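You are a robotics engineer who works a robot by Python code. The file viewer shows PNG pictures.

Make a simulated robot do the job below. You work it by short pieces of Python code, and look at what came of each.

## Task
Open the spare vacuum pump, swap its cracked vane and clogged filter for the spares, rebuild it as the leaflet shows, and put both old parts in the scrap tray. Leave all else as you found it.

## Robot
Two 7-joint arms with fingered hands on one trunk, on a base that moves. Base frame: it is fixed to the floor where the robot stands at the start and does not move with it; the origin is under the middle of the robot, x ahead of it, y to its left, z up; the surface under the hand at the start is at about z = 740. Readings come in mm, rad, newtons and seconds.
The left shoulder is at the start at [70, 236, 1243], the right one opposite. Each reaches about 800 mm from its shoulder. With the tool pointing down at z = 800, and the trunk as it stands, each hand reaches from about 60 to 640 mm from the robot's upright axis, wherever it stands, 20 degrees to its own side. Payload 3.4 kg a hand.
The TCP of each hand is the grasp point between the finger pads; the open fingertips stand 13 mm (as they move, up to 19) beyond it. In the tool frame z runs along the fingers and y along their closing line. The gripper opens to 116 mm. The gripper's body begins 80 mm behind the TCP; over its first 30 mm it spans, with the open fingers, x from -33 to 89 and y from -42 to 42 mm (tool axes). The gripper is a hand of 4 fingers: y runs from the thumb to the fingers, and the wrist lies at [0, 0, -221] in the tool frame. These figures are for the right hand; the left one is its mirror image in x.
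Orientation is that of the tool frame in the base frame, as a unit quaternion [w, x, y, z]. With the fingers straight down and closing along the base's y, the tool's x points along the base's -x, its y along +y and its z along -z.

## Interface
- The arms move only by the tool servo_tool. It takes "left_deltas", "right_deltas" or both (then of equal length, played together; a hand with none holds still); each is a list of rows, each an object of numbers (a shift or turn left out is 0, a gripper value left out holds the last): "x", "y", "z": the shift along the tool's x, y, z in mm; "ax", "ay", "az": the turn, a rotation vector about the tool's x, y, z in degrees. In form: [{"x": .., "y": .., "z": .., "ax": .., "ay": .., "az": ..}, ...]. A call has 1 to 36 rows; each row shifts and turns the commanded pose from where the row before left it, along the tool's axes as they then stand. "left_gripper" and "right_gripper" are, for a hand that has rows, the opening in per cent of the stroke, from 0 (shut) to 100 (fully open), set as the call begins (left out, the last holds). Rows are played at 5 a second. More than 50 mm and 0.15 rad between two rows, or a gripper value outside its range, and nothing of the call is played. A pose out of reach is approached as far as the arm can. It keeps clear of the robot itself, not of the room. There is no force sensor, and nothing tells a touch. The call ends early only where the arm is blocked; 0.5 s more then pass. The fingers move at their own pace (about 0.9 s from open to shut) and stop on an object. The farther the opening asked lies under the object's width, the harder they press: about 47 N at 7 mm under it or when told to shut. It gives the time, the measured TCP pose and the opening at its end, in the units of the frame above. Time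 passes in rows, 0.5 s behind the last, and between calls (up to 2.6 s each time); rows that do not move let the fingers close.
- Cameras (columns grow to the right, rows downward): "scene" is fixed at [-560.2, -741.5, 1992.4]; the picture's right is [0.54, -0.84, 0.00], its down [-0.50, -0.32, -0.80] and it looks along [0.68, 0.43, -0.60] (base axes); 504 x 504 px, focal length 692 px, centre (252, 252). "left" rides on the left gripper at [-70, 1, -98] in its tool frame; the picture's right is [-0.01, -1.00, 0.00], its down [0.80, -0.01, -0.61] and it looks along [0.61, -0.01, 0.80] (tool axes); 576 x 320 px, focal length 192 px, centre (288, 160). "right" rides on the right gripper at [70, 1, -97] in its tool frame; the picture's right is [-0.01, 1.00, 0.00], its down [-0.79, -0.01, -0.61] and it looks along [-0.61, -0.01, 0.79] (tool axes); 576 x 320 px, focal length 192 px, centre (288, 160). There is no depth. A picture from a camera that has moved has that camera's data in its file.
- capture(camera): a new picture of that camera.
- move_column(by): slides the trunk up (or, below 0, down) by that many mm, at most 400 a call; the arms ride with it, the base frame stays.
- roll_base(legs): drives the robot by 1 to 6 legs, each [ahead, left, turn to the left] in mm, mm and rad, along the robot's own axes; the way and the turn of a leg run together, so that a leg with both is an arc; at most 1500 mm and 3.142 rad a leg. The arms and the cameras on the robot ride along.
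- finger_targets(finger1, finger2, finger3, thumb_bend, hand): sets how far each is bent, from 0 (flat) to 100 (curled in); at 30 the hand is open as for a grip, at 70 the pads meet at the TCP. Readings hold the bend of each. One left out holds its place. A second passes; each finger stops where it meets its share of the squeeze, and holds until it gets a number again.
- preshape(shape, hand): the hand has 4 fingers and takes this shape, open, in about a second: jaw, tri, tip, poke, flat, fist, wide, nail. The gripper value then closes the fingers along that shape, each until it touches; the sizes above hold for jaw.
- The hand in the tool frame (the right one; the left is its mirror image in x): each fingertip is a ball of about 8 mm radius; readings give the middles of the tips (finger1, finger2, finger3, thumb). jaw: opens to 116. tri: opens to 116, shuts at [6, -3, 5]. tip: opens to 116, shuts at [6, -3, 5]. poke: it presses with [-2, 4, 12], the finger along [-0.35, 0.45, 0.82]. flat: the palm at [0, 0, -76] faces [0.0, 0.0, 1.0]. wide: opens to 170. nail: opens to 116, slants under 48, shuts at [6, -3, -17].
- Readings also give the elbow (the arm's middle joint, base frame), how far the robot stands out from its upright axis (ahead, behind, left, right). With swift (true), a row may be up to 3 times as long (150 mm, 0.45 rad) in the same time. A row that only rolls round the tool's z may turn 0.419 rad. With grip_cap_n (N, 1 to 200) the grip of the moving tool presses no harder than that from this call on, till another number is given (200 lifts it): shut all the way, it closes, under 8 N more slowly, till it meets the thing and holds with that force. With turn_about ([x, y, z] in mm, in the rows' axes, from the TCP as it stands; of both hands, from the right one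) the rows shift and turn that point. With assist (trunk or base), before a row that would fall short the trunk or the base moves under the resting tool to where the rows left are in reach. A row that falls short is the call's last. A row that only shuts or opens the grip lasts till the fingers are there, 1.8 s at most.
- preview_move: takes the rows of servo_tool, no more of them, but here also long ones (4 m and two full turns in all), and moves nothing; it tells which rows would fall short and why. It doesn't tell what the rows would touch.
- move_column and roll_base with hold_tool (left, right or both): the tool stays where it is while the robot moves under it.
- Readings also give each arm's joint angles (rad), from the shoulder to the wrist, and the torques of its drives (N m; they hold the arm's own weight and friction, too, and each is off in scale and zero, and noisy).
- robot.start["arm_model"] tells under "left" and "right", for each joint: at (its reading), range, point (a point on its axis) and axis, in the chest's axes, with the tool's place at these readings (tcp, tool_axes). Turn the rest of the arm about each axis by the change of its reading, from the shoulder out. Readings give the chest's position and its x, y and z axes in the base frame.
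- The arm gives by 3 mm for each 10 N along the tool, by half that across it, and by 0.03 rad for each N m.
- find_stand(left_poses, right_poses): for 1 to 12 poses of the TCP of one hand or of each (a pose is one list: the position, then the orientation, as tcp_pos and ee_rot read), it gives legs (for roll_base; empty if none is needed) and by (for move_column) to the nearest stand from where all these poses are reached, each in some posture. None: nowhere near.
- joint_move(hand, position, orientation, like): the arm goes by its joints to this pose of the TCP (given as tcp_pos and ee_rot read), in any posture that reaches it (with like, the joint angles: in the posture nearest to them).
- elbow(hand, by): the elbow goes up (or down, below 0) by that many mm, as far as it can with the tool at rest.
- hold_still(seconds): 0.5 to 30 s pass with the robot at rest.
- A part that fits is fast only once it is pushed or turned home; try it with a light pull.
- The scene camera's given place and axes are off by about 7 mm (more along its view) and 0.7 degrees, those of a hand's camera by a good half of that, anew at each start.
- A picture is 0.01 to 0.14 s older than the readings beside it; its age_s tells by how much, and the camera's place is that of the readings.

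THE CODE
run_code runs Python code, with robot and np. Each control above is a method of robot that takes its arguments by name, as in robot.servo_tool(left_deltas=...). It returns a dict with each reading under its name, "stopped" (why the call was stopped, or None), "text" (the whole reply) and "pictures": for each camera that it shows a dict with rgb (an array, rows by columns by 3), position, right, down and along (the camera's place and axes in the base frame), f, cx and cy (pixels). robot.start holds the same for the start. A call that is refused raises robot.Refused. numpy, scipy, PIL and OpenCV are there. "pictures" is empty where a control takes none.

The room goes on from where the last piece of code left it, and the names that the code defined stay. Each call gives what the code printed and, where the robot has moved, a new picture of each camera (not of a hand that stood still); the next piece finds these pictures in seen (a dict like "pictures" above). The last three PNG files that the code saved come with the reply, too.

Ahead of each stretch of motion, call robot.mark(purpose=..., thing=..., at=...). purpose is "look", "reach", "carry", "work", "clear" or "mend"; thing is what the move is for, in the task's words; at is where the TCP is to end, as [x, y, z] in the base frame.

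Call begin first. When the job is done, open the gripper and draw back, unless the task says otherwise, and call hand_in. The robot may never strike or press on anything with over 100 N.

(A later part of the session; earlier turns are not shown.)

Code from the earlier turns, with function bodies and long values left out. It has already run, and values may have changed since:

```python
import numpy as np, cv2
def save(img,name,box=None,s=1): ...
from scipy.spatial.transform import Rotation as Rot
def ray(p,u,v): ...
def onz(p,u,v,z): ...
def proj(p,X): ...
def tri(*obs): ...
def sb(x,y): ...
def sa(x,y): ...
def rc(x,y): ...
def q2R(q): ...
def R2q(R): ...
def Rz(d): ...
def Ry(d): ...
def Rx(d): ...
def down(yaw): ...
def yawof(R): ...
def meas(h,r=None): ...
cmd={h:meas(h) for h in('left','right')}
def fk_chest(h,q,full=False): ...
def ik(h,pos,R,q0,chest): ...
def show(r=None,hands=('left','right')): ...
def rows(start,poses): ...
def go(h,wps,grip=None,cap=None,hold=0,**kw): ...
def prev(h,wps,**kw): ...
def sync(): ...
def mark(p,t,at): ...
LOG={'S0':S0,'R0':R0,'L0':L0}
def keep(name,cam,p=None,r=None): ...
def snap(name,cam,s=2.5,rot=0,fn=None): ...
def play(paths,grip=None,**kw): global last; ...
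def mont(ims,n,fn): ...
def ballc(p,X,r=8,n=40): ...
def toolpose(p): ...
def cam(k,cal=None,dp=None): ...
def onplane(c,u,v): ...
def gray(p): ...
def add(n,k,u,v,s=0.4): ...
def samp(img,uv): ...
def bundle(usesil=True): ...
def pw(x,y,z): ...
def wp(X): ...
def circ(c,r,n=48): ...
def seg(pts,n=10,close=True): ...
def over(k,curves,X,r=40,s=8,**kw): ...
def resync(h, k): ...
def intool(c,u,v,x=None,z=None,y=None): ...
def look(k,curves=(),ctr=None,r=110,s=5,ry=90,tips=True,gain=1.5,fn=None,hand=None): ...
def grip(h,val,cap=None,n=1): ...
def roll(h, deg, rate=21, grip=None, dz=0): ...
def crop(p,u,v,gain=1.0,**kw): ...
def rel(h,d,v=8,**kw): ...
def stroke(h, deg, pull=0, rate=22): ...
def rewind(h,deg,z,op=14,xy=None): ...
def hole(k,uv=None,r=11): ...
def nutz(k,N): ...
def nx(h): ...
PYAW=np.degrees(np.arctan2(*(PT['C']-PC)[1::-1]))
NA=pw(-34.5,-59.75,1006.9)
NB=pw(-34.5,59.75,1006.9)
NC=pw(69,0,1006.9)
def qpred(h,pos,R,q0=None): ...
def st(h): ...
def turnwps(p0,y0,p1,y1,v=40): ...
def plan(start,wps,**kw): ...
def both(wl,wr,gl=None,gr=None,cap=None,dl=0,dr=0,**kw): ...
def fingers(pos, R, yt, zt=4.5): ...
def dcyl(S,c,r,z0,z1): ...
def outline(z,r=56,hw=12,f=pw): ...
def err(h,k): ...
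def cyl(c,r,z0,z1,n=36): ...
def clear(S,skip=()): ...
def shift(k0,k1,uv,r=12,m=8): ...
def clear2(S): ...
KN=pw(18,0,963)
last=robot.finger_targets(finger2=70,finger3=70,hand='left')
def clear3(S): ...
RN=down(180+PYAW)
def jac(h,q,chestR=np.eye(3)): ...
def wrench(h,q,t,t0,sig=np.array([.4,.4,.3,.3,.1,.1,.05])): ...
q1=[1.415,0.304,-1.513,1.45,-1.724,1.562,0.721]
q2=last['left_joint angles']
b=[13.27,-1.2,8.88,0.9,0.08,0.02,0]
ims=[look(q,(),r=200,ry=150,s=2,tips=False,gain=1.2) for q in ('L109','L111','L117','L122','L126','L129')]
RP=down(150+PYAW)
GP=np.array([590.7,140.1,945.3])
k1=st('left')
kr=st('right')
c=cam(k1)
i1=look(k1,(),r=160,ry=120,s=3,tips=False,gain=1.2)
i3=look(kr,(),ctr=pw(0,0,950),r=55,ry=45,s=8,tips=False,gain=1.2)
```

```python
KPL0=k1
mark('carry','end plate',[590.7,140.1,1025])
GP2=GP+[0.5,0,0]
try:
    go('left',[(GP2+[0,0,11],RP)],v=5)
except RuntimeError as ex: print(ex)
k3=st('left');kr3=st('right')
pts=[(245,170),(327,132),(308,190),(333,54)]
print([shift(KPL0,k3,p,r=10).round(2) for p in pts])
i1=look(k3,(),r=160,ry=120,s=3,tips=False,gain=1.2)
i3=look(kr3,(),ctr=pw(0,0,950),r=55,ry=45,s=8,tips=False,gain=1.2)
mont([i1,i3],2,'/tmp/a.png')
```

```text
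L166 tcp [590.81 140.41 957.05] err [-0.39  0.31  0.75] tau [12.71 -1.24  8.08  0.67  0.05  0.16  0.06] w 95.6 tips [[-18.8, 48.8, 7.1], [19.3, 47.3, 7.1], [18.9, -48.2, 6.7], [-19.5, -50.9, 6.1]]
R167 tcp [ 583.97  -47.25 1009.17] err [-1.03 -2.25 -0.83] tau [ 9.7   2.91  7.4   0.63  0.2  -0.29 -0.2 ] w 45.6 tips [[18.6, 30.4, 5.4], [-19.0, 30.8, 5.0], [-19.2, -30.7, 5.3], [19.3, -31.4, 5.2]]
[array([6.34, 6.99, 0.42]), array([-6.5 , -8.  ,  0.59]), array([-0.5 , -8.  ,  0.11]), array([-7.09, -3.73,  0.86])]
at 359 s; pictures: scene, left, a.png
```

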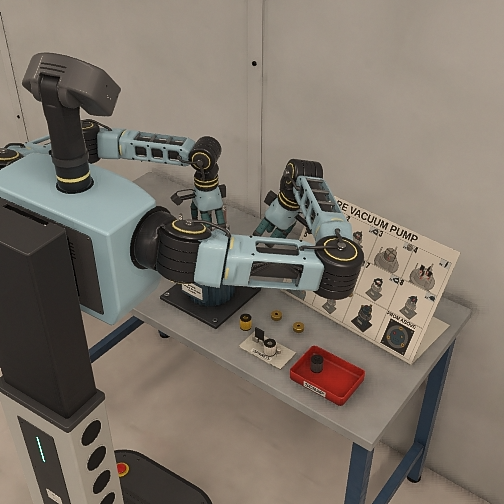

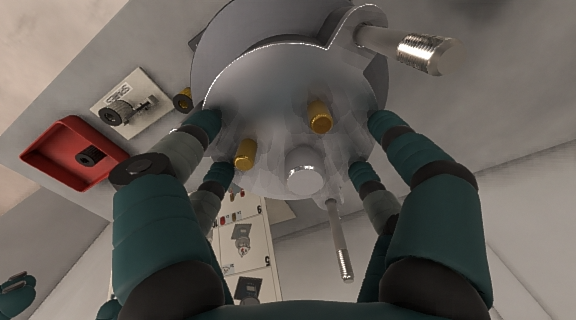

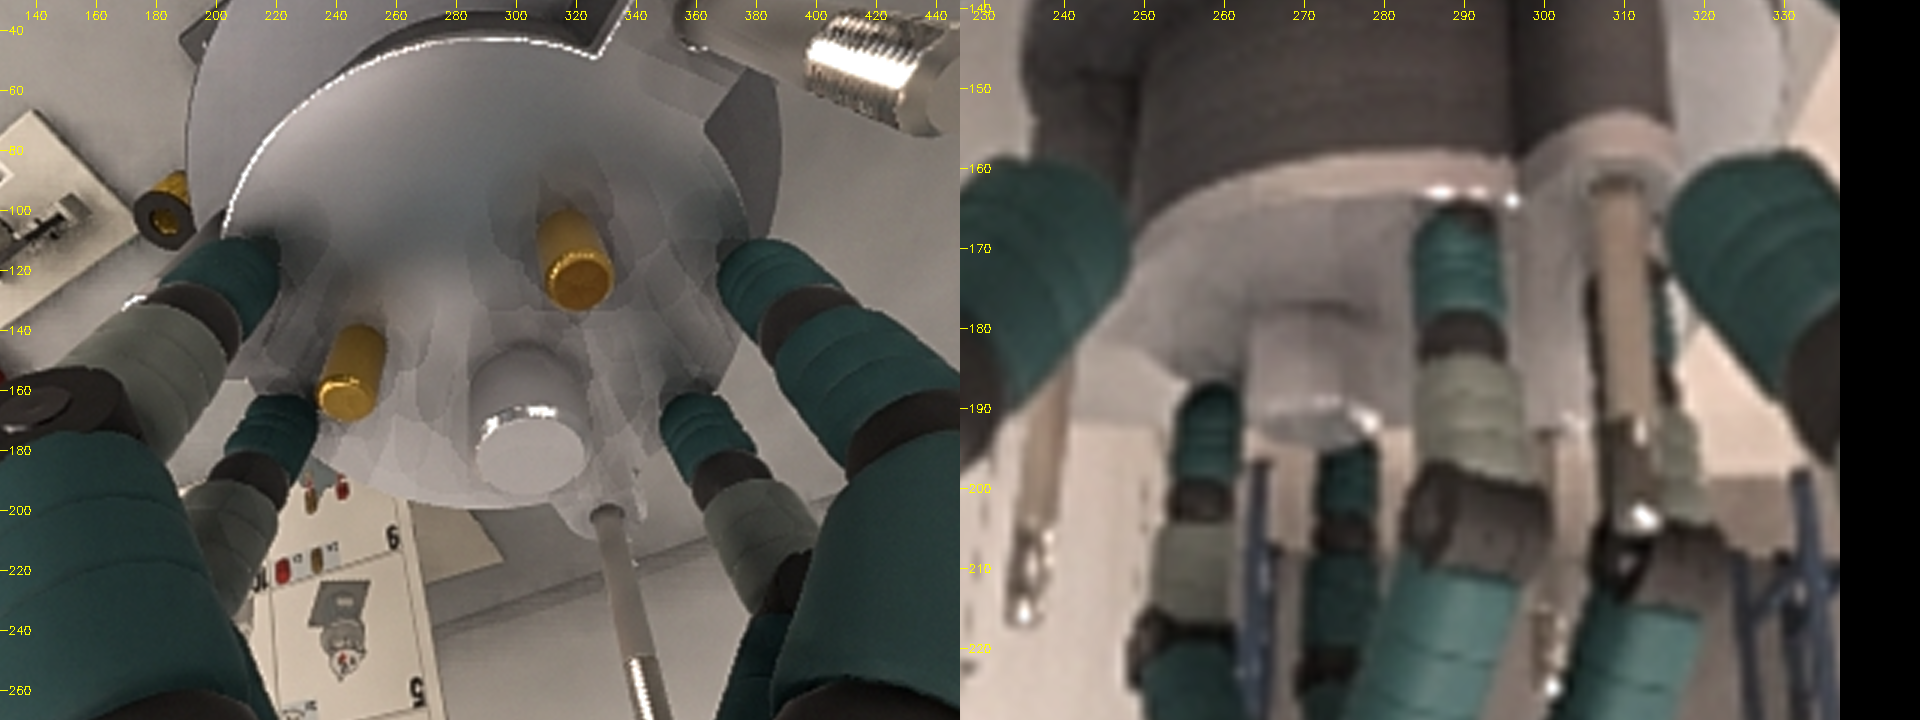

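```python
import linecache
ks=sorted([k for k in linecache.cache if k.startswith('code')],key=lambda s:int(s[4:]))
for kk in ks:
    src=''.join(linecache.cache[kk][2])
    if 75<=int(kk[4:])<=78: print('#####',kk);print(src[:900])
ims=[look('L81',(),r=150,ry=110,s=3,tips=False,gain=1.5),look('L64',(),r=75,ry=55,s=6,tips=False,gain=1.5),look('L109',(),r=150,ry=110,s=3,tips=True,gain=1.3),look('R110',(),ctr=pw(0,0,945),r=56,ry=41,s=8,tips=True,hand='L109',gain=1.4)]
mont(ims,2,'/tmp/a.png')
```

```text
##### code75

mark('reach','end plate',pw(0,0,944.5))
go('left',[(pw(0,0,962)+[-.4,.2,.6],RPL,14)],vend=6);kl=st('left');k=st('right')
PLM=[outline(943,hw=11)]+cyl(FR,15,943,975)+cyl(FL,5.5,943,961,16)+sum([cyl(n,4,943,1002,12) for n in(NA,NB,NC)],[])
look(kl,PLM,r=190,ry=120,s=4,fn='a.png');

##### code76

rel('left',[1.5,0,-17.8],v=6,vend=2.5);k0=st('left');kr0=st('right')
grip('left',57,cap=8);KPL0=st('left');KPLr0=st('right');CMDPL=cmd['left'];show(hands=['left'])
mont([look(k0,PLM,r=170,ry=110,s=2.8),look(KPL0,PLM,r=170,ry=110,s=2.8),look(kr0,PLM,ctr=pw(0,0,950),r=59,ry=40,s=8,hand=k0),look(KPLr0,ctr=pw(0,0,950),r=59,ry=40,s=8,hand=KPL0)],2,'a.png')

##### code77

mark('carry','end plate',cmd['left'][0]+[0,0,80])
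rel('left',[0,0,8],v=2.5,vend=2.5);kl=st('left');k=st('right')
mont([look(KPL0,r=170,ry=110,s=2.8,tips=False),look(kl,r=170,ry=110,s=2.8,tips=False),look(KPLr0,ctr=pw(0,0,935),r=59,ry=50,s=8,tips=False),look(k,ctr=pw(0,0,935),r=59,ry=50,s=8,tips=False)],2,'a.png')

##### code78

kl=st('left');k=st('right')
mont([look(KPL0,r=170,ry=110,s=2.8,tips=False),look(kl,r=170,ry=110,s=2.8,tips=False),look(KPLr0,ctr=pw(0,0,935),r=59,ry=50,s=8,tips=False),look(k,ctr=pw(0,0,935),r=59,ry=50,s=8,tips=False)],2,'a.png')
at 359 s; pictures: a.png
```

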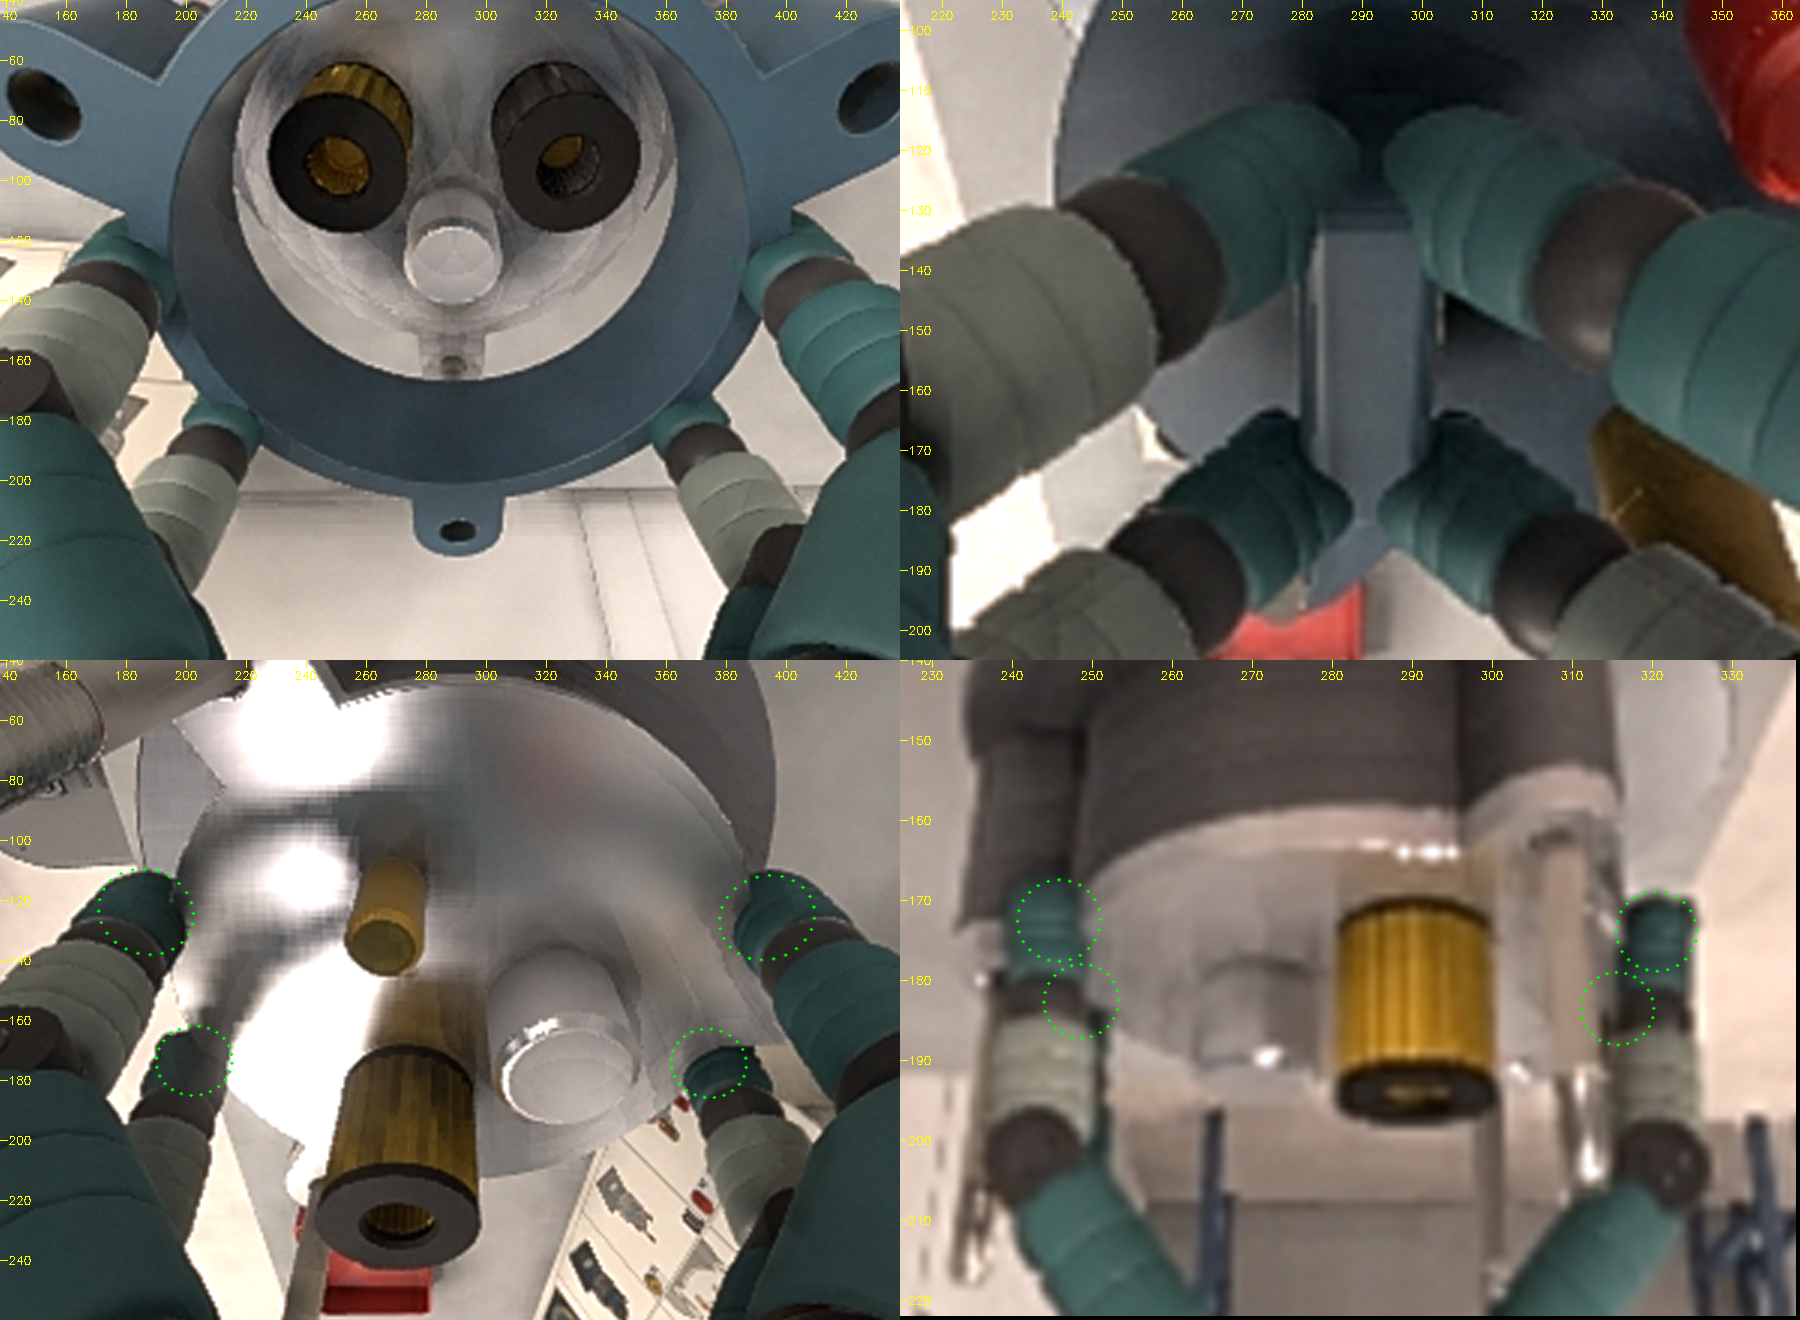

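```python
SPL=pw(-12,25.2,961);SPR=pw(-12,-24.8,961)
def clear4(S):
    ob=dict(SL=(SPL,5.5,943,961),SR=(SPR,5.5,943,961),KN=(KN,13,943,963),A=(NA,4,900,1002),B=(NB,4,900,1002),C=(NC,4,900,1002))
    return {n:round(float(dcyl(S,*o)),1) for n,o in ob.items()}
for yw,x,z in ((150,0,958),(158,0,964),(165,1,966),(172,3,965),(180,4.5,957)): print(yw,clear4(fingers(pw(x,0,z),down(yw+PYAW),42)))
GNc=np.array([595.9,139.9,956.2])
mark('mend','end plate',GNc)
go('left',[(np.r_[GP[:2],962],RP,5),(np.r_[GNc[:2],964],RN,8),(GNc,RN,5)],grip=58,cap=14)
k0=st('left');c=cam(k0)
for t in c['tips']: print(wp(c['tcp']+c['R']@t))
cv=cyl(KN,13,943,963)+cyl(SPL,5.5,943,961)+cyl(SPR,5.5,943,961)
look(k0,cv,ctr=pw(0,0,955),r=95,ry=70,s=8,tips=True,fn='/tmp/a.png');
```

```text
150 {'SL': 13.2, 'SR': 9.1, 'KN': 12.4, 'A': 13.6, 'B': 27.8, 'C': 27.8}
158 {'SL': 9.9, 'SR': 9.2, 'KN': 14.5, 'A': 8.1, 'B': 21.6, 'C': 35.6}
165 {'SL': 7.7, 'SR': 6.2, 'KN': 16.9, 'A': 5.0, 'B': 16.6, 'C': 40.9}
172 {'SL': 5.8, 'SR': 3.8, 'KN': 19.3, 'A': 5.1, 'B': 13.0, 'C': 45.0}
180 {'SL': 3.7, 'SR': 4.1, 'KN': 21.6, 'A': 8.5, 'B': 8.5, 'C': 47.3}
L168 tcp [594.54 139.96 955.86] err [-1.36  0.06 -0.34] tau [12.77 -0.52  8.33  0.88 -0.04 -0.01 -0.05] w 67.3 tips [[-18.5, 40.5, 4.9], [19.1, 42.2, 4.9], [19.6, -41.1, 5.0], [-18.5, -42.4, 4.6]]
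[-14.41 -40.97 951.04]
[ 23.19 -42.78 950.97]
[ 23.92  40.52 950.78]
[-14.18  41.93 951.25]
at 364 s; pictures: scene, left, a.png
```

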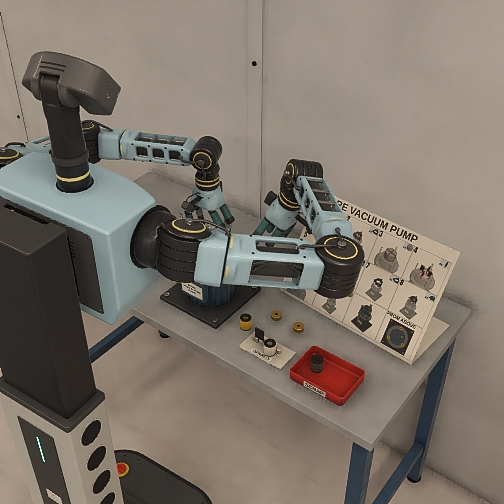

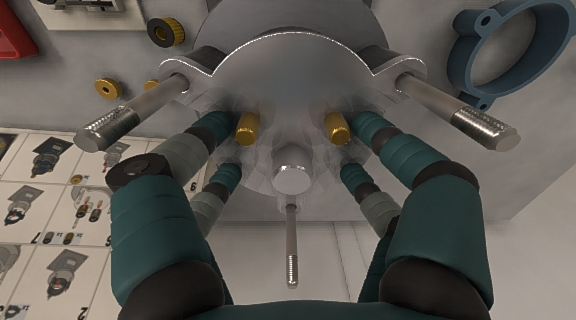

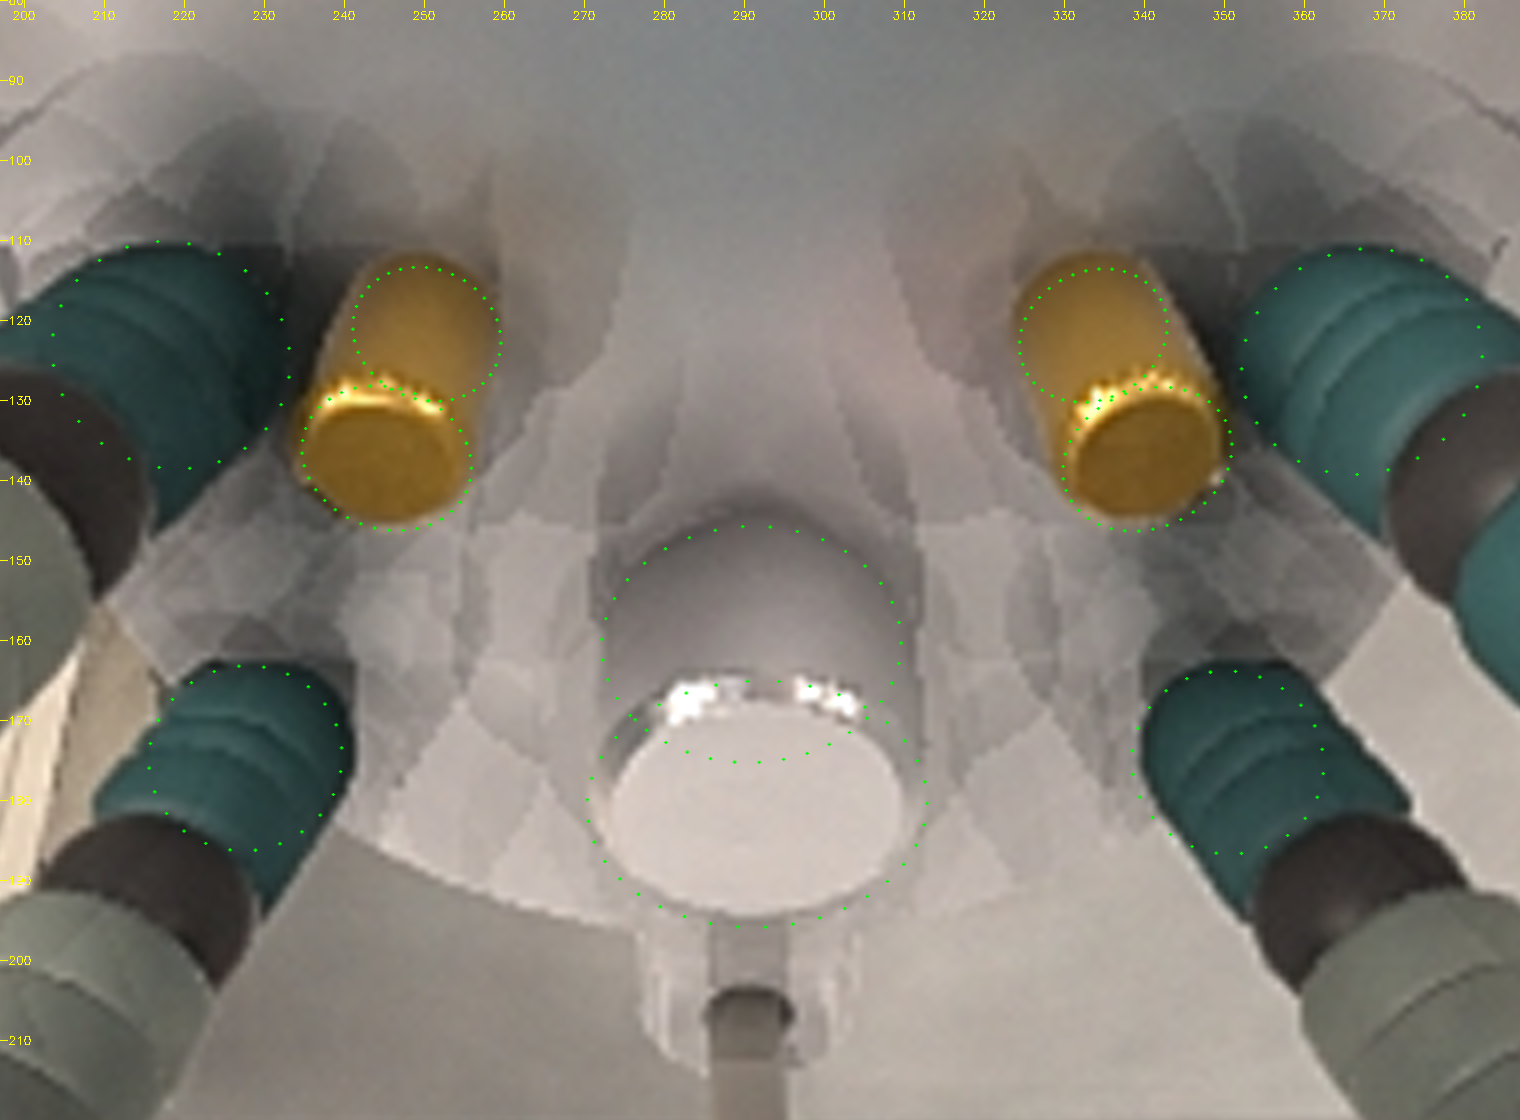

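```python
TB0=np.array(last['left_joint torques'])
GNc=GNc+[-1.3,0.3,1.2]
def wr(h,t0): return wrench(h,last[h+'_joint angles'],last[h+'_joint torques'],t0)[0]
go('left',[(GNc,RN)],grip=0,cap=15,hold=6)
k1=st('left');print(wr('left',TB0))
last=robot.hold_still(seconds=0.8)
k2=st('left');print(wr('left',TB0))
ims=[look(q,(),ctr=pw(0,0,955),r=95,ry=75,s=5,tips=False) for q in (k1,k2)]
mont(ims,2,'/tmp/a.png')
```

```text
L169 tcp [593.97 140.67 958.5 ] err [-0.63  0.47  1.1 ] tau [13.15 -0.62  8.53  0.94  0.15  0.1   0.02] w 45.7 tips [[-19.2, 38.7, 4.2], [18.4, 19.1, 5.7], [19.3, -18.3, 5.5], [-18.4, -37.9, 5.4]]
[ 0.78 -0.24 -1.25  0.   -0.03 -0.06]
L170 tcp [593.96 140.44 957.2 ] err [-0.64  0.24 -0.2 ] tau [13.5  -0.88  9.1   1.29  0.08 -0.01  0.03] w 42.7 tips [[-18.7, 35.9, 4.3], [19.2, 17.2, 4.5], [19.1, -17.2, 4.6], [-19.1, -35.6, 4.3]]
[ 0.72  0.31 -2.41 -0.02  0.03 -0.07]
at 367 s; pictures: scene, left, a.png
```

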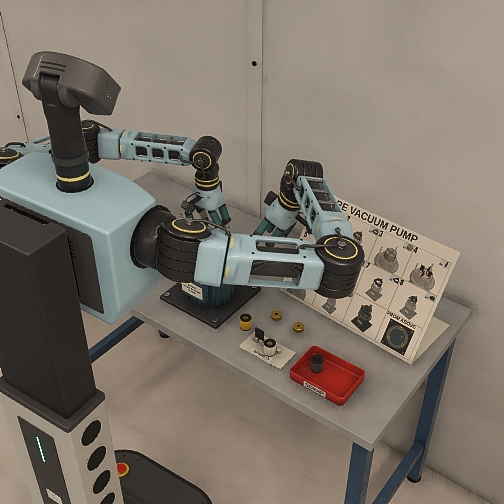

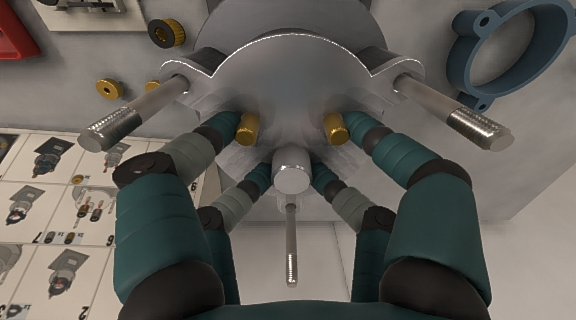

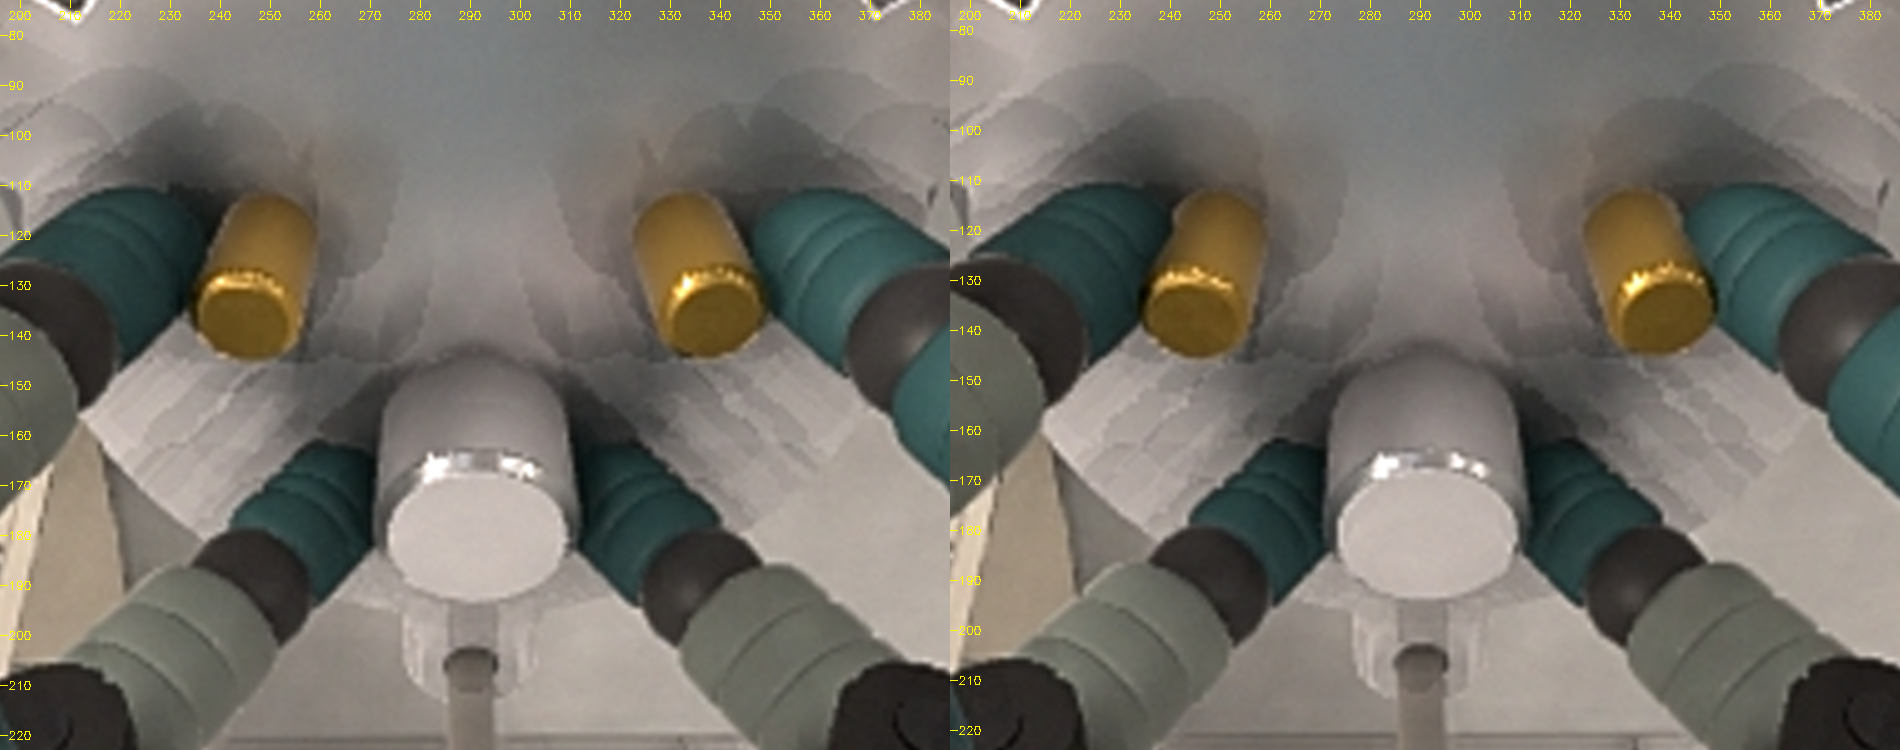

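```python
last=robot.hold_still(seconds=0.6)
k2=st('left');print(wr('left',TB0))
t=np.array(last['left_fingertips'])
if min(abs(t[0,1]),abs(t[3,1]))>30:
    KPL0=k2
    mark('carry','end plate',GNc+[0,0,70])
    go('left',[(GNc+[0,0,10],RN)],v=3.5)
    k3=st('left');kr3=st('right');print(wr('left',TB0))
    pts=[(246,135),(337,135),(291,180),(213,72),(372,72)]
    print([shift(KPL0,k3,p,r=10).round(2) for p in pts])
    i1=look(k3,(),ctr=cam(k3)['tcp'],r=150,ry=110,s=3,tips=False)
    i3=look(kr3,(),ctr=pw(0,0,950),r=55,ry=45,s=8,tips=False,gain=1.2)
    mont([i1,i3],2,'/tmp/a.png')
```

```text
L171 tcp [593.96 140.44 957.2 ] err [-0.64  0.24 -0.2 ] tau [13.63 -0.91  9.07  1.08  0.09  0.01 -0.02] w 42.7 tips [[-18.7, 35.9, 4.3], [19.2, 17.2, 4.5], [19.1, -17.2, 4.6], [-19.1, -35.6, 4.3]]
[ 0.51  0.2  -2.46 -0.01 -0.01 -0.03]
L172 tcp [593.66 140.28 968.54] err [-0.94  0.08  1.14] tau [14.81 -0.8  10.1   0.67  0.18  0.14 -0.02] w 40.1 tips [[-18.8, 35.0, 5.7], [18.9, 16.5, 4.6], [18.8, -14.4, 3.9], [-18.8, -34.1, 3.9]]
R173 tcp [ 584.38  -47.8  1009.12] err [-0.62 -2.8  -0.88] tau [ 9.9   2.3   7.26  0.48  0.15 -0.22 -0.17] w 45.6 tips [[18.6, 30.4, 5.4], [-19.0, 30.8, 5.0], [-19.2, -30.7, 5.3], [19.3, -31.4, 5.2]]
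[ 0.34 -0.47 -5.65  0.03 -0.13 -0.04]
[array([ 0.05, -0.22,  0.93]), array([ 0.02, -0.52,  0.95]), array([0.78, 0.21, 0.64]), array([ 0.25, -0.23,  0.97]), array([-0.17, -0.33,  0.92])]
at 368 s; pictures: scene, left, a.png
```

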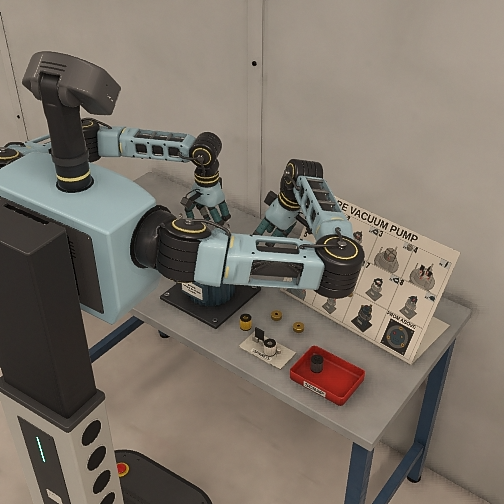

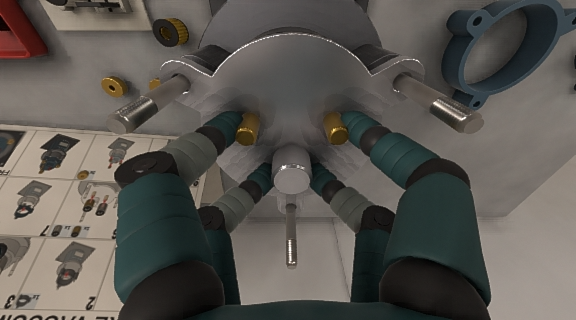

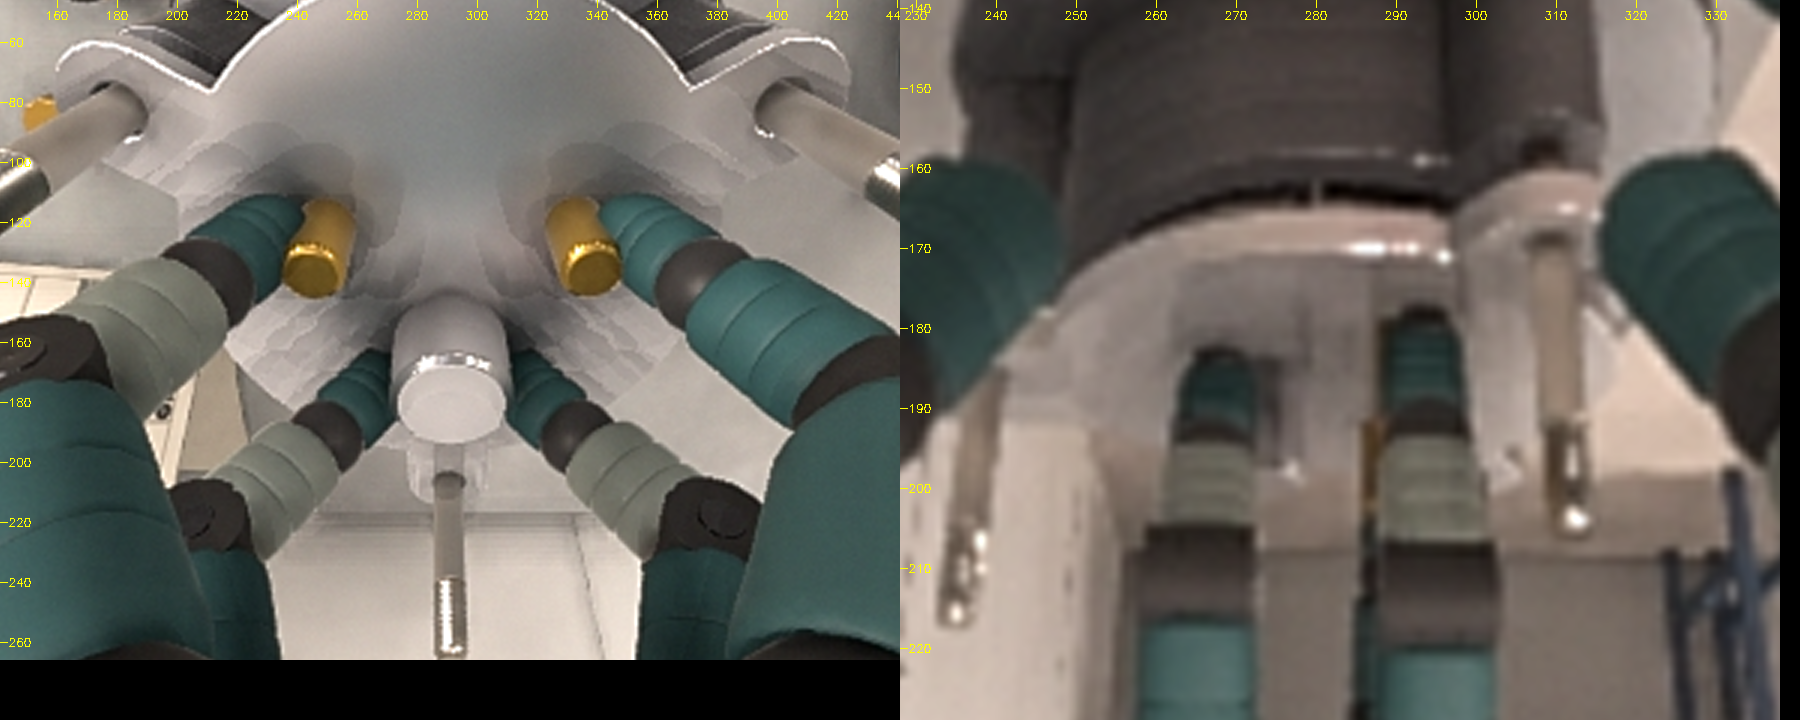

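```python
go('left',[(GNc+[0.2,0,38],RN)],v=4,vend=3)
k4=st('left');w=wr('left',TB0);print(w)
sh=[shift(KPL0,k4,p,r=10).round(2) for p in pts];print(sh)
if max(abs(s[1]) for s in sh[:2])<2 and np.hypot(*w[:2])<3:
    go('left',[(GNc+[0.2,0,73],RN)],v=4,vend=3)
    k4=st('left');w=wr('left',TB0);print(w)
    print([shift(KPL0,k4,p,r=10).round(2) for p in pts])
kr4=st('right')
i1=look(k4,(),ctr=cam(k4)['tcp'],r=150,ry=130,s=3,tips=False)
i3=look(kr4,(),ctr=pw(0,0,970),r=55,ry=50,s=8,tips=False,gain=1.4)
mont([i1,i3],2,'/tmp/a.png')
```

```text
L174 tcp [594.83 139.58 995.46] err [ 0.03 -0.62  0.06] tau [14.82 -1.69 10.37  0.55  0.27  0.09  0.04] w 40.1 tips [[-18.8, 35.0, 5.7], [18.9, 16.5, 4.6], [18.8, -14.4, 3.9], [-18.8, -34.1, 3.9]]
[ 0.65  0.49 -6.08 -0.06 -0.14 -0.09]
[array([ 0.06, -0.36,  0.92]), array([ 0.05, -0.51,  0.94]), array([1.  , 0.13, 0.58]), array([ 0.4 , -0.28,  0.96]), array([-0.18, -0.2 ,  0.93])]
L175 tcp [ 594.94  140.21 1030.66] err [0.14 0.01 0.26] tau [14.98 -1.19 10.48  0.05  0.13  0.15  0.  ] w 40.0 tips [[-18.8, 35.0, 5.7], [18.9, 16.5, 4.6], [18.8, -14.4, 3.9], [-18.8, -34.1, 3.9]]
[-0.16 -0.14 -6.31 -0.03 -0.19 -0.06]
[array([-0.05, -0.37,  0.91]), array([ 0.03, -0.6 ,  0.96]), array([1.13, 0.22, 0.56]), array([ 0.26, -0.22,  0.94]), array([-0.42, -0.49,  0.74])]
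R176 tcp [ 584.48  -47.8  1009.02] err [-0.52 -2.8  -0.98] tau [10.01  2.36  7.03  0.51  0.19 -0.2  -0.15] w 45.6 tips [[18.6, 30.4, 5.4], [-19.0, 30.8, 5.0], [-19.2, -30.7, 5.3], [19.3, -31.4, 5.2]]
at 372 s; pictures: scene, left, a.png
```

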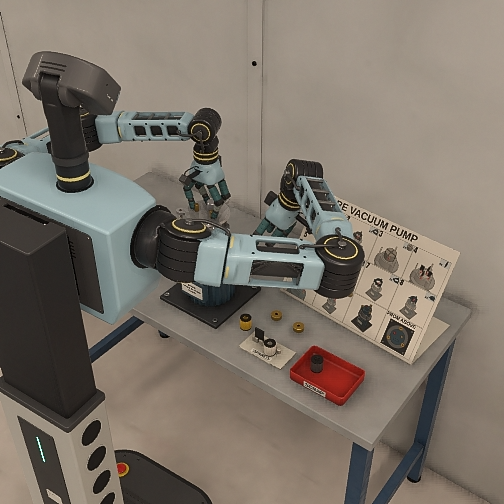

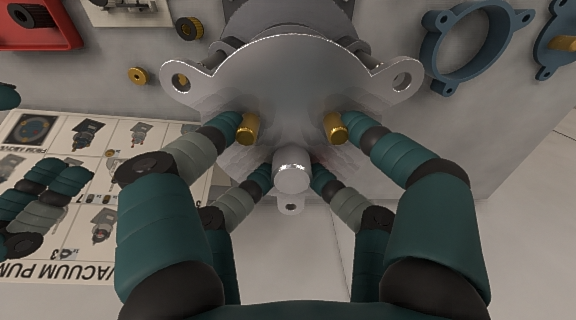

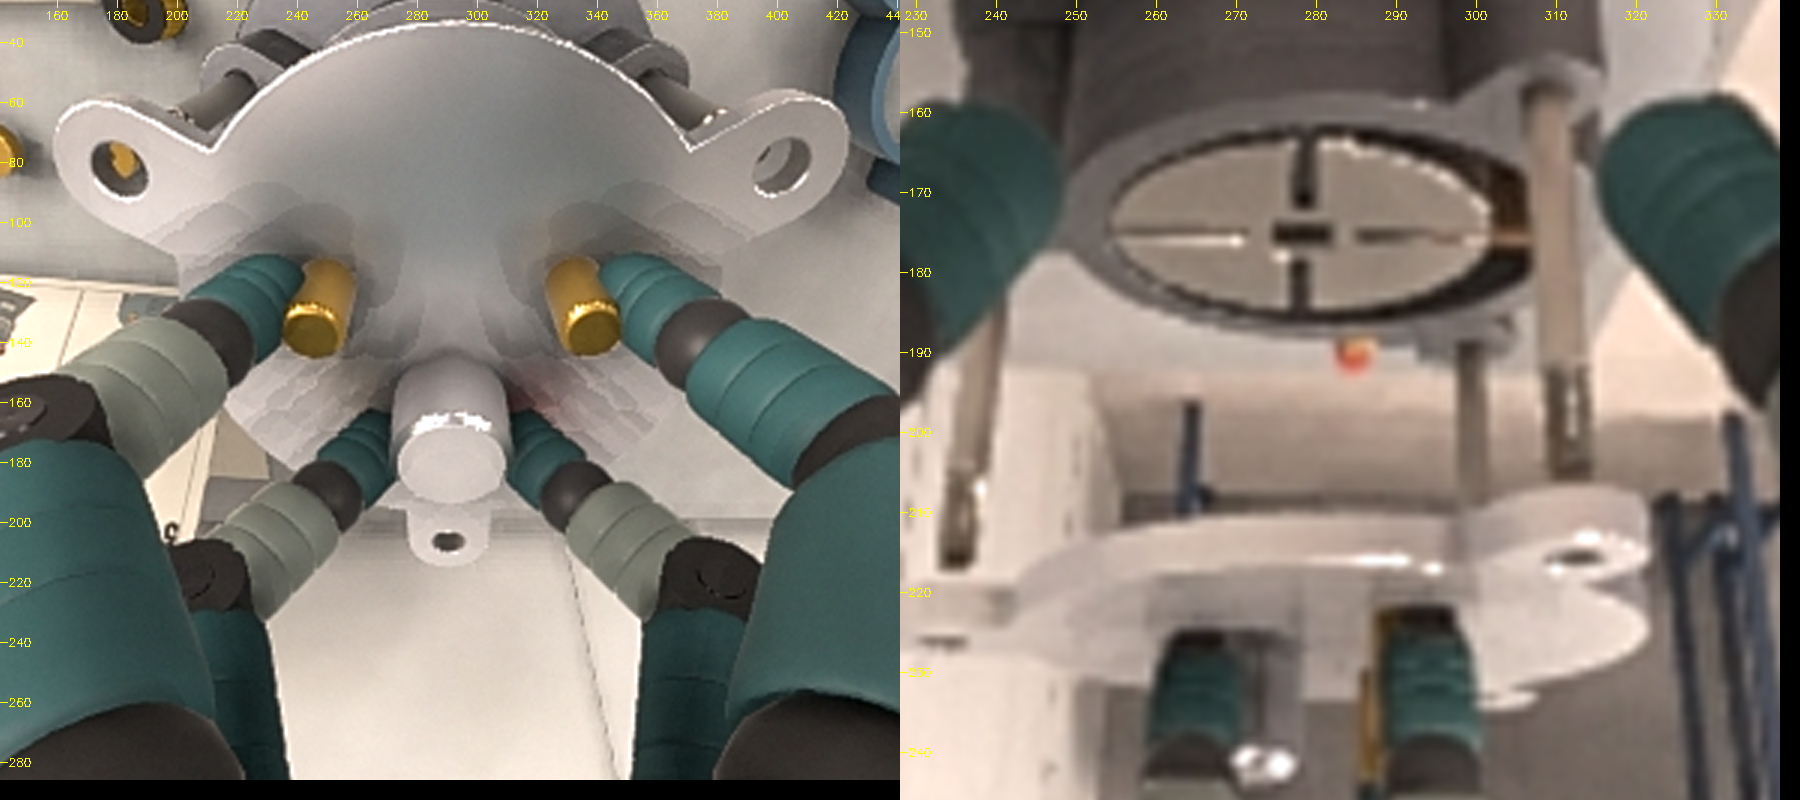

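```python
KPL2=k4;KPLr2=kr4;CMDPL2=cmd['left']
PARK=np.array([594.8,340,1036.])
mark('carry','end plate',PARK)
go('left',[(np.array([594.8,160,1036.]),RN,8),(PARK,RN,16)])
kl=st('left');kr=st('right');print(wr('left',TB0))
print([shift(KPL0,kl,p,r=10).round(2) for p in pts])
i1=look(kl,(),ctr=pw(0,0,935),r=64,ry=50,s=7,tips=False,gain=1.5)
i3=look(kr,(),ctr=pw(0,0,935),r=45,ry=35,s=10,tips=False,gain=1.5)
mont([i1,i3],2,'/tmp/a.png')
```

```text
L177 tcp [ 594.41  340.74 1037.79] err [-0.39  0.74  1.79] tau [13.32  0.59 10.07  0.62  0.07  0.15  0.06] w 40.0 tips [[-18.8, 35.0, 5.7], [18.9, 16.5, 4.6], [18.8, -14.4, 3.9], [-18.8, -34.1, 3.9]]
R178 tcp [ 583.01  -47.21 1008.8 ] err [-1.99 -2.21 -1.2 ] tau [10.2   2.51  7.38  0.63  0.16 -0.2  -0.13] w 45.6 tips [[18.6, 30.4, 5.4], [-19.0, 30.8, 5.0], [-19.2, -30.7, 5.3], [19.3, -31.4, 5.2]]
[ 0.68 -1.29 -3.92  0.19 -0.04 -0.11]
[array([ 0.  , -0.53,  0.87]), array([-0.02, -0.71,  0.97]), array([1.41, 0.32, 0.52]), array([ 0.41, -0.3 ,  0.93]), array([-3.22, -3.82,  0.74])]
at 376 s; pictures: scene, left, a.png
```

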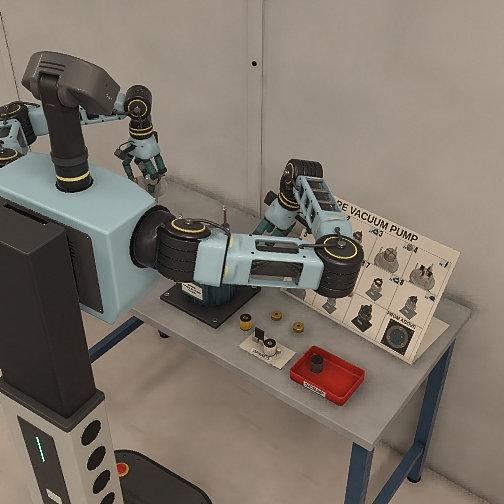

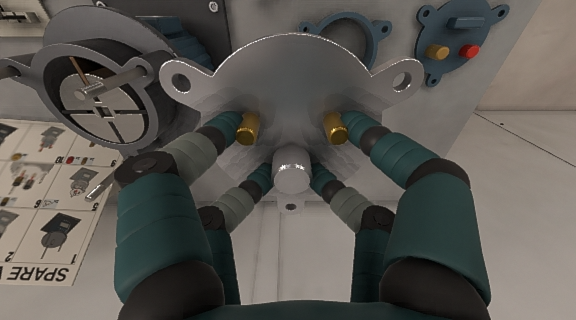

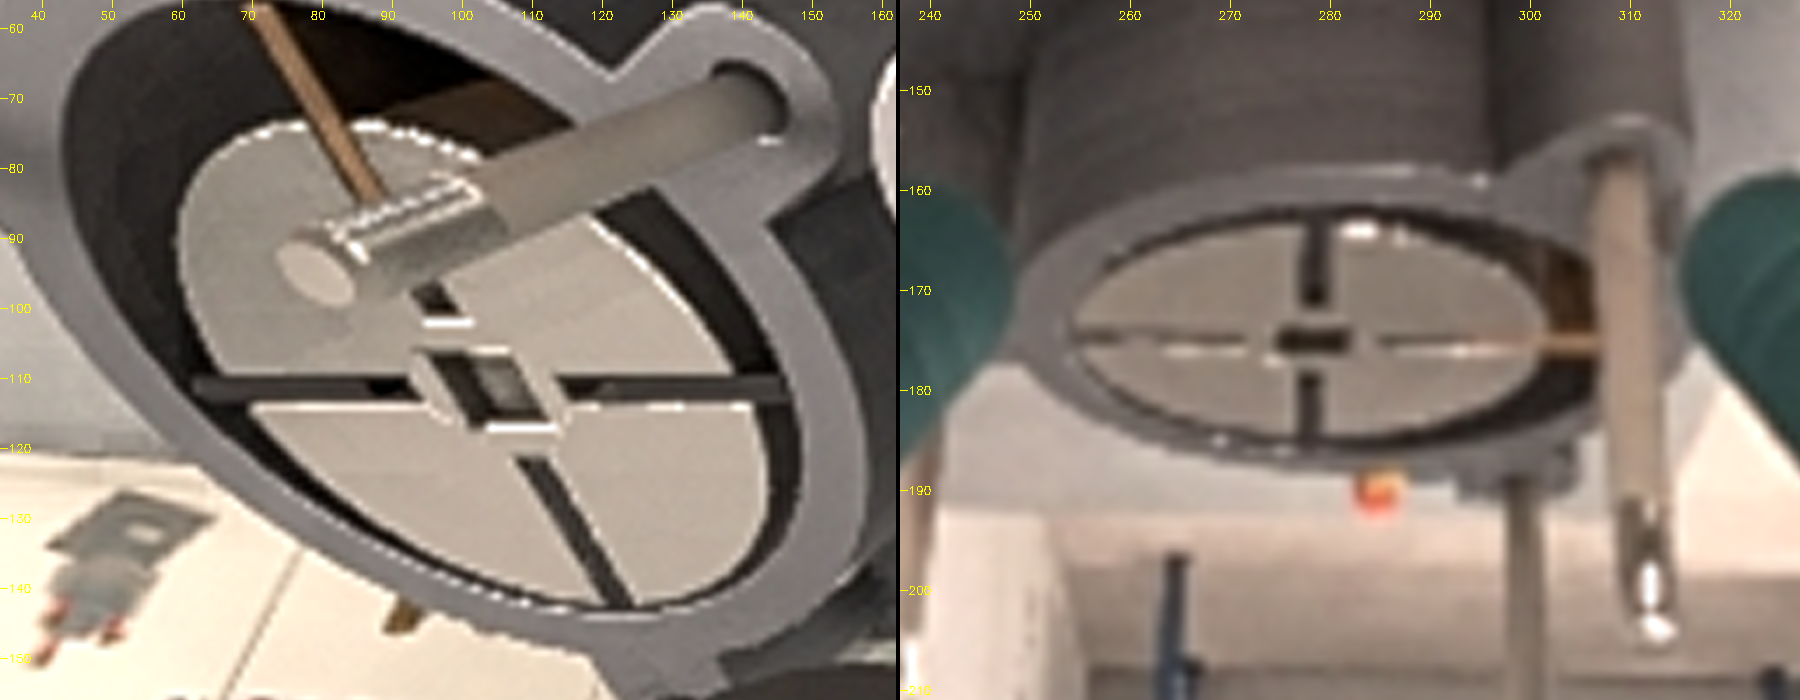

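```python
cl=cam(kl);cr=cam(kr)
def fitc(P):
    P=np.array(P)[:,:2];A=np.c_[2*P,np.ones(len(P))];s=np.linalg.lstsq(A,(P**2).sum(1),rcond=None)[0];r=np.sqrt(s[2]+s[0]**2+s[1]**2);return s[:2].round(2),round(r,2),(np.linalg.norm(P-s[:2],axis=1)-r).round(2)
rot=[(59.5,92),(63,80),(72,74.5),(85,73.5),(100,77.5),(125,91),(137,105),(144,124),(139,137),(125,142.5),(105,139.5),(85,128),(71,116),(62,103)]
bore=[(43,76),(47,62),(55,56.5),(95,59),(112,70),(135,92),(145,108),(148.5,125),(143,139),(125,144),(100,139.5),(75,124),(58,106),(47,90)]
print(fitc([wp(onz(cl,*p,934.5)) for p in rot]));print(fitc([wp(onz(cl,*p,935)) for p in bore]))
print(tri((cl,103,111.5),(cr,278.5,175)))
for n,p in dict(a=(70,56.5),b=(73.5,56.5),c=(86,84),d=(89.5,83),e=(94,97),f=(98,101)).items(): print(n,wp(onz(cl,*p,934.5)))
cv=[circ(pw(0,0,935),56),circ(pw(0,0,935),46)]
i1=look(kl,cv,ctr=pw(-15,0,935),r=64,ry=56,s=8,tips=False,gain=2.5)
i2=look(kl,(),ctr=pw(-32,0,925),r=32,ry=28,s=14,tips=False,gain=4)
mont([i1,i2],2,'/tmp/a.png')
```

```text
(array([7.04, 2.16]), np.float64(38.91), array([-0.03, -0.1 , -0.23, -0.2 , -0.55,  1.01,  0.21, -0.31, -0.46, -0.02,  0.64, -0.69,  0.16,  0.52]))
(array([-0.14,  2.42]), np.float64(46.86), array([ 0.4 ,  1.04,  0.96,  1.71, -0.31, -1.74, -1.42, -0.59,  1.55,  0.97,  1.42, -1.07, -2.51, -0.68]))
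(array([596.5 , 140.67, 933.81]), [array([-0.38, -0.78]), array([-0.48,  0.14])])
a [-45.88   1.49 934.5 ]
b [-45.9    4.63 934.5 ]
c [-21.8    0.74 934.5 ]
d [-22.77   4.73 934.5 ]
e [ -8.95   0.78 934.5 ]
f [ -4.79   2.37 934.5 ]
at 376 s; pictures: none, as the robot has not moved
```

```python
i1=look(kl,cv,ctr=pw(-15,0,935),r=64,ry=56,s=7,tips=False,gain=2.5)
i2=look(kl,(),ctr=pw(-32,0,925),r=32,ry=28,s=14,tips=False,gain=4)
mont([i1,i2],2,'/tmp/a.png')
s=robot.capture(camera='scene')['pictures']['scene']
SC=s
print([ (k,np.round(cam(k)['tcp'])) for k in LOG if k[0]=='R' and 'hand' in LOG[k]][:60])
print([k for k in LOG if not k[1:].isdigit()])
```

```text
[('R0', array([ 562.,  -88., 1139.])), ('R1', array([ 688.,   45., 1138.])), ('R2', array([ 244., -517.,  613.])), ('R3', array([ 670., -324.,  909.])), ('R4', array([ 707., -129.,  923.])), ('R5', array([ 551.,   71., 1085.])), ('R6', array([ 552.,   84., 1035.])), ('R7', array([ 551.,   83., 1008.])), ('R8', array([ 553.,   84., 1006.])), ('R9', array([ 553.,   84., 1007.])), ('R10', array([ 552.,   84., 1008.])), ('R11', array([ 553.,   84., 1009.])), ('R12', array([ 552.,   84., 1010.])), ('R13', array([ 552.,   84., 1009.])), ('R14', array([ 552.,   84., 1013.])), ('R15', array([ 552.,   84., 1014.])), ('R16', array([ 551.,   82., 1010.])), ('R17', array([ 553.,   86., 1013.])), ('R19', array([ 552.,   83., 1011.])), ('R20', array([ 552.,   84., 1009.])), ('R21', array([ 552.,   83., 1011.])), ('R22', array([ 552.,   84., 1010.])), ('R23', array([ 552.,   83., 1011.])), ('R24', array([ 552.,   84., 1011.])), ('R25', array([ 551.,   83., 1012.])), ('R26', array([ 552.,   83., 1016.])), ('R28', array([605., -60., 769.])), ('R30', array([605., -61., 761.])), ('R31', array([605., -62., 759.])), ('R32', array([606.,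 -61., 758.])), ('R33', array([606., -61., 758.])), ('R35', array([ 611.,  -50., 1060.])), ('R44', array([ 659.,  135., 1042.])), ('R46', array([ 659.,  135., 1006.])), ('R49', array([ 659.,  136., 1007.])), ('R50', array([ 660.,  136., 1008.])), ('R51', array([ 660.,  137., 1009.])), ('R52', array([ 660.,  137., 1010.])), ('R53', array([ 659.,  135., 1010.])), ('R54', array([ 660.,  137., 1014.])), ('R56', array([ 600., -132.,  757.])), ('R57', array([ 600., -131.,  757.])), ('R58', array([ 584.,  -47., 1009.])), ('R61', array([ 584.,  -47., 1009.])), ('R63', array([ 584.,  -47., 1009.])), ('R65', array([ 585.,  -47., 1009.])), ('R67', array([ 585.,  -47., 1009.])), ('R72', array([ 585.,  -47., 1009.])), ('R74', array([ 585.,  -47., 1009.])), ('R76', array([ 585.,  -47., 1008.])), ('R78', array([ 586.,  -46., 1008.])), ('R80', array([ 585.,  -47., 1009.])), ('R82', array([ 585.,  -47., 1010.])), ('R84', array([ 585.,  -47., 1009.])), ('R86', array([ 585.,  -45., 1009.])), ('R89', array([ 585.,  -45., 1009.])), ('R90', array([580., 166., 998.])), ('R92', array([579., 168., 973.])), ('R93', array([579., 168., 973.])), ('R94', array([580., 167., 980.]))]
[]
at 376 s; pictures: a.png
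```

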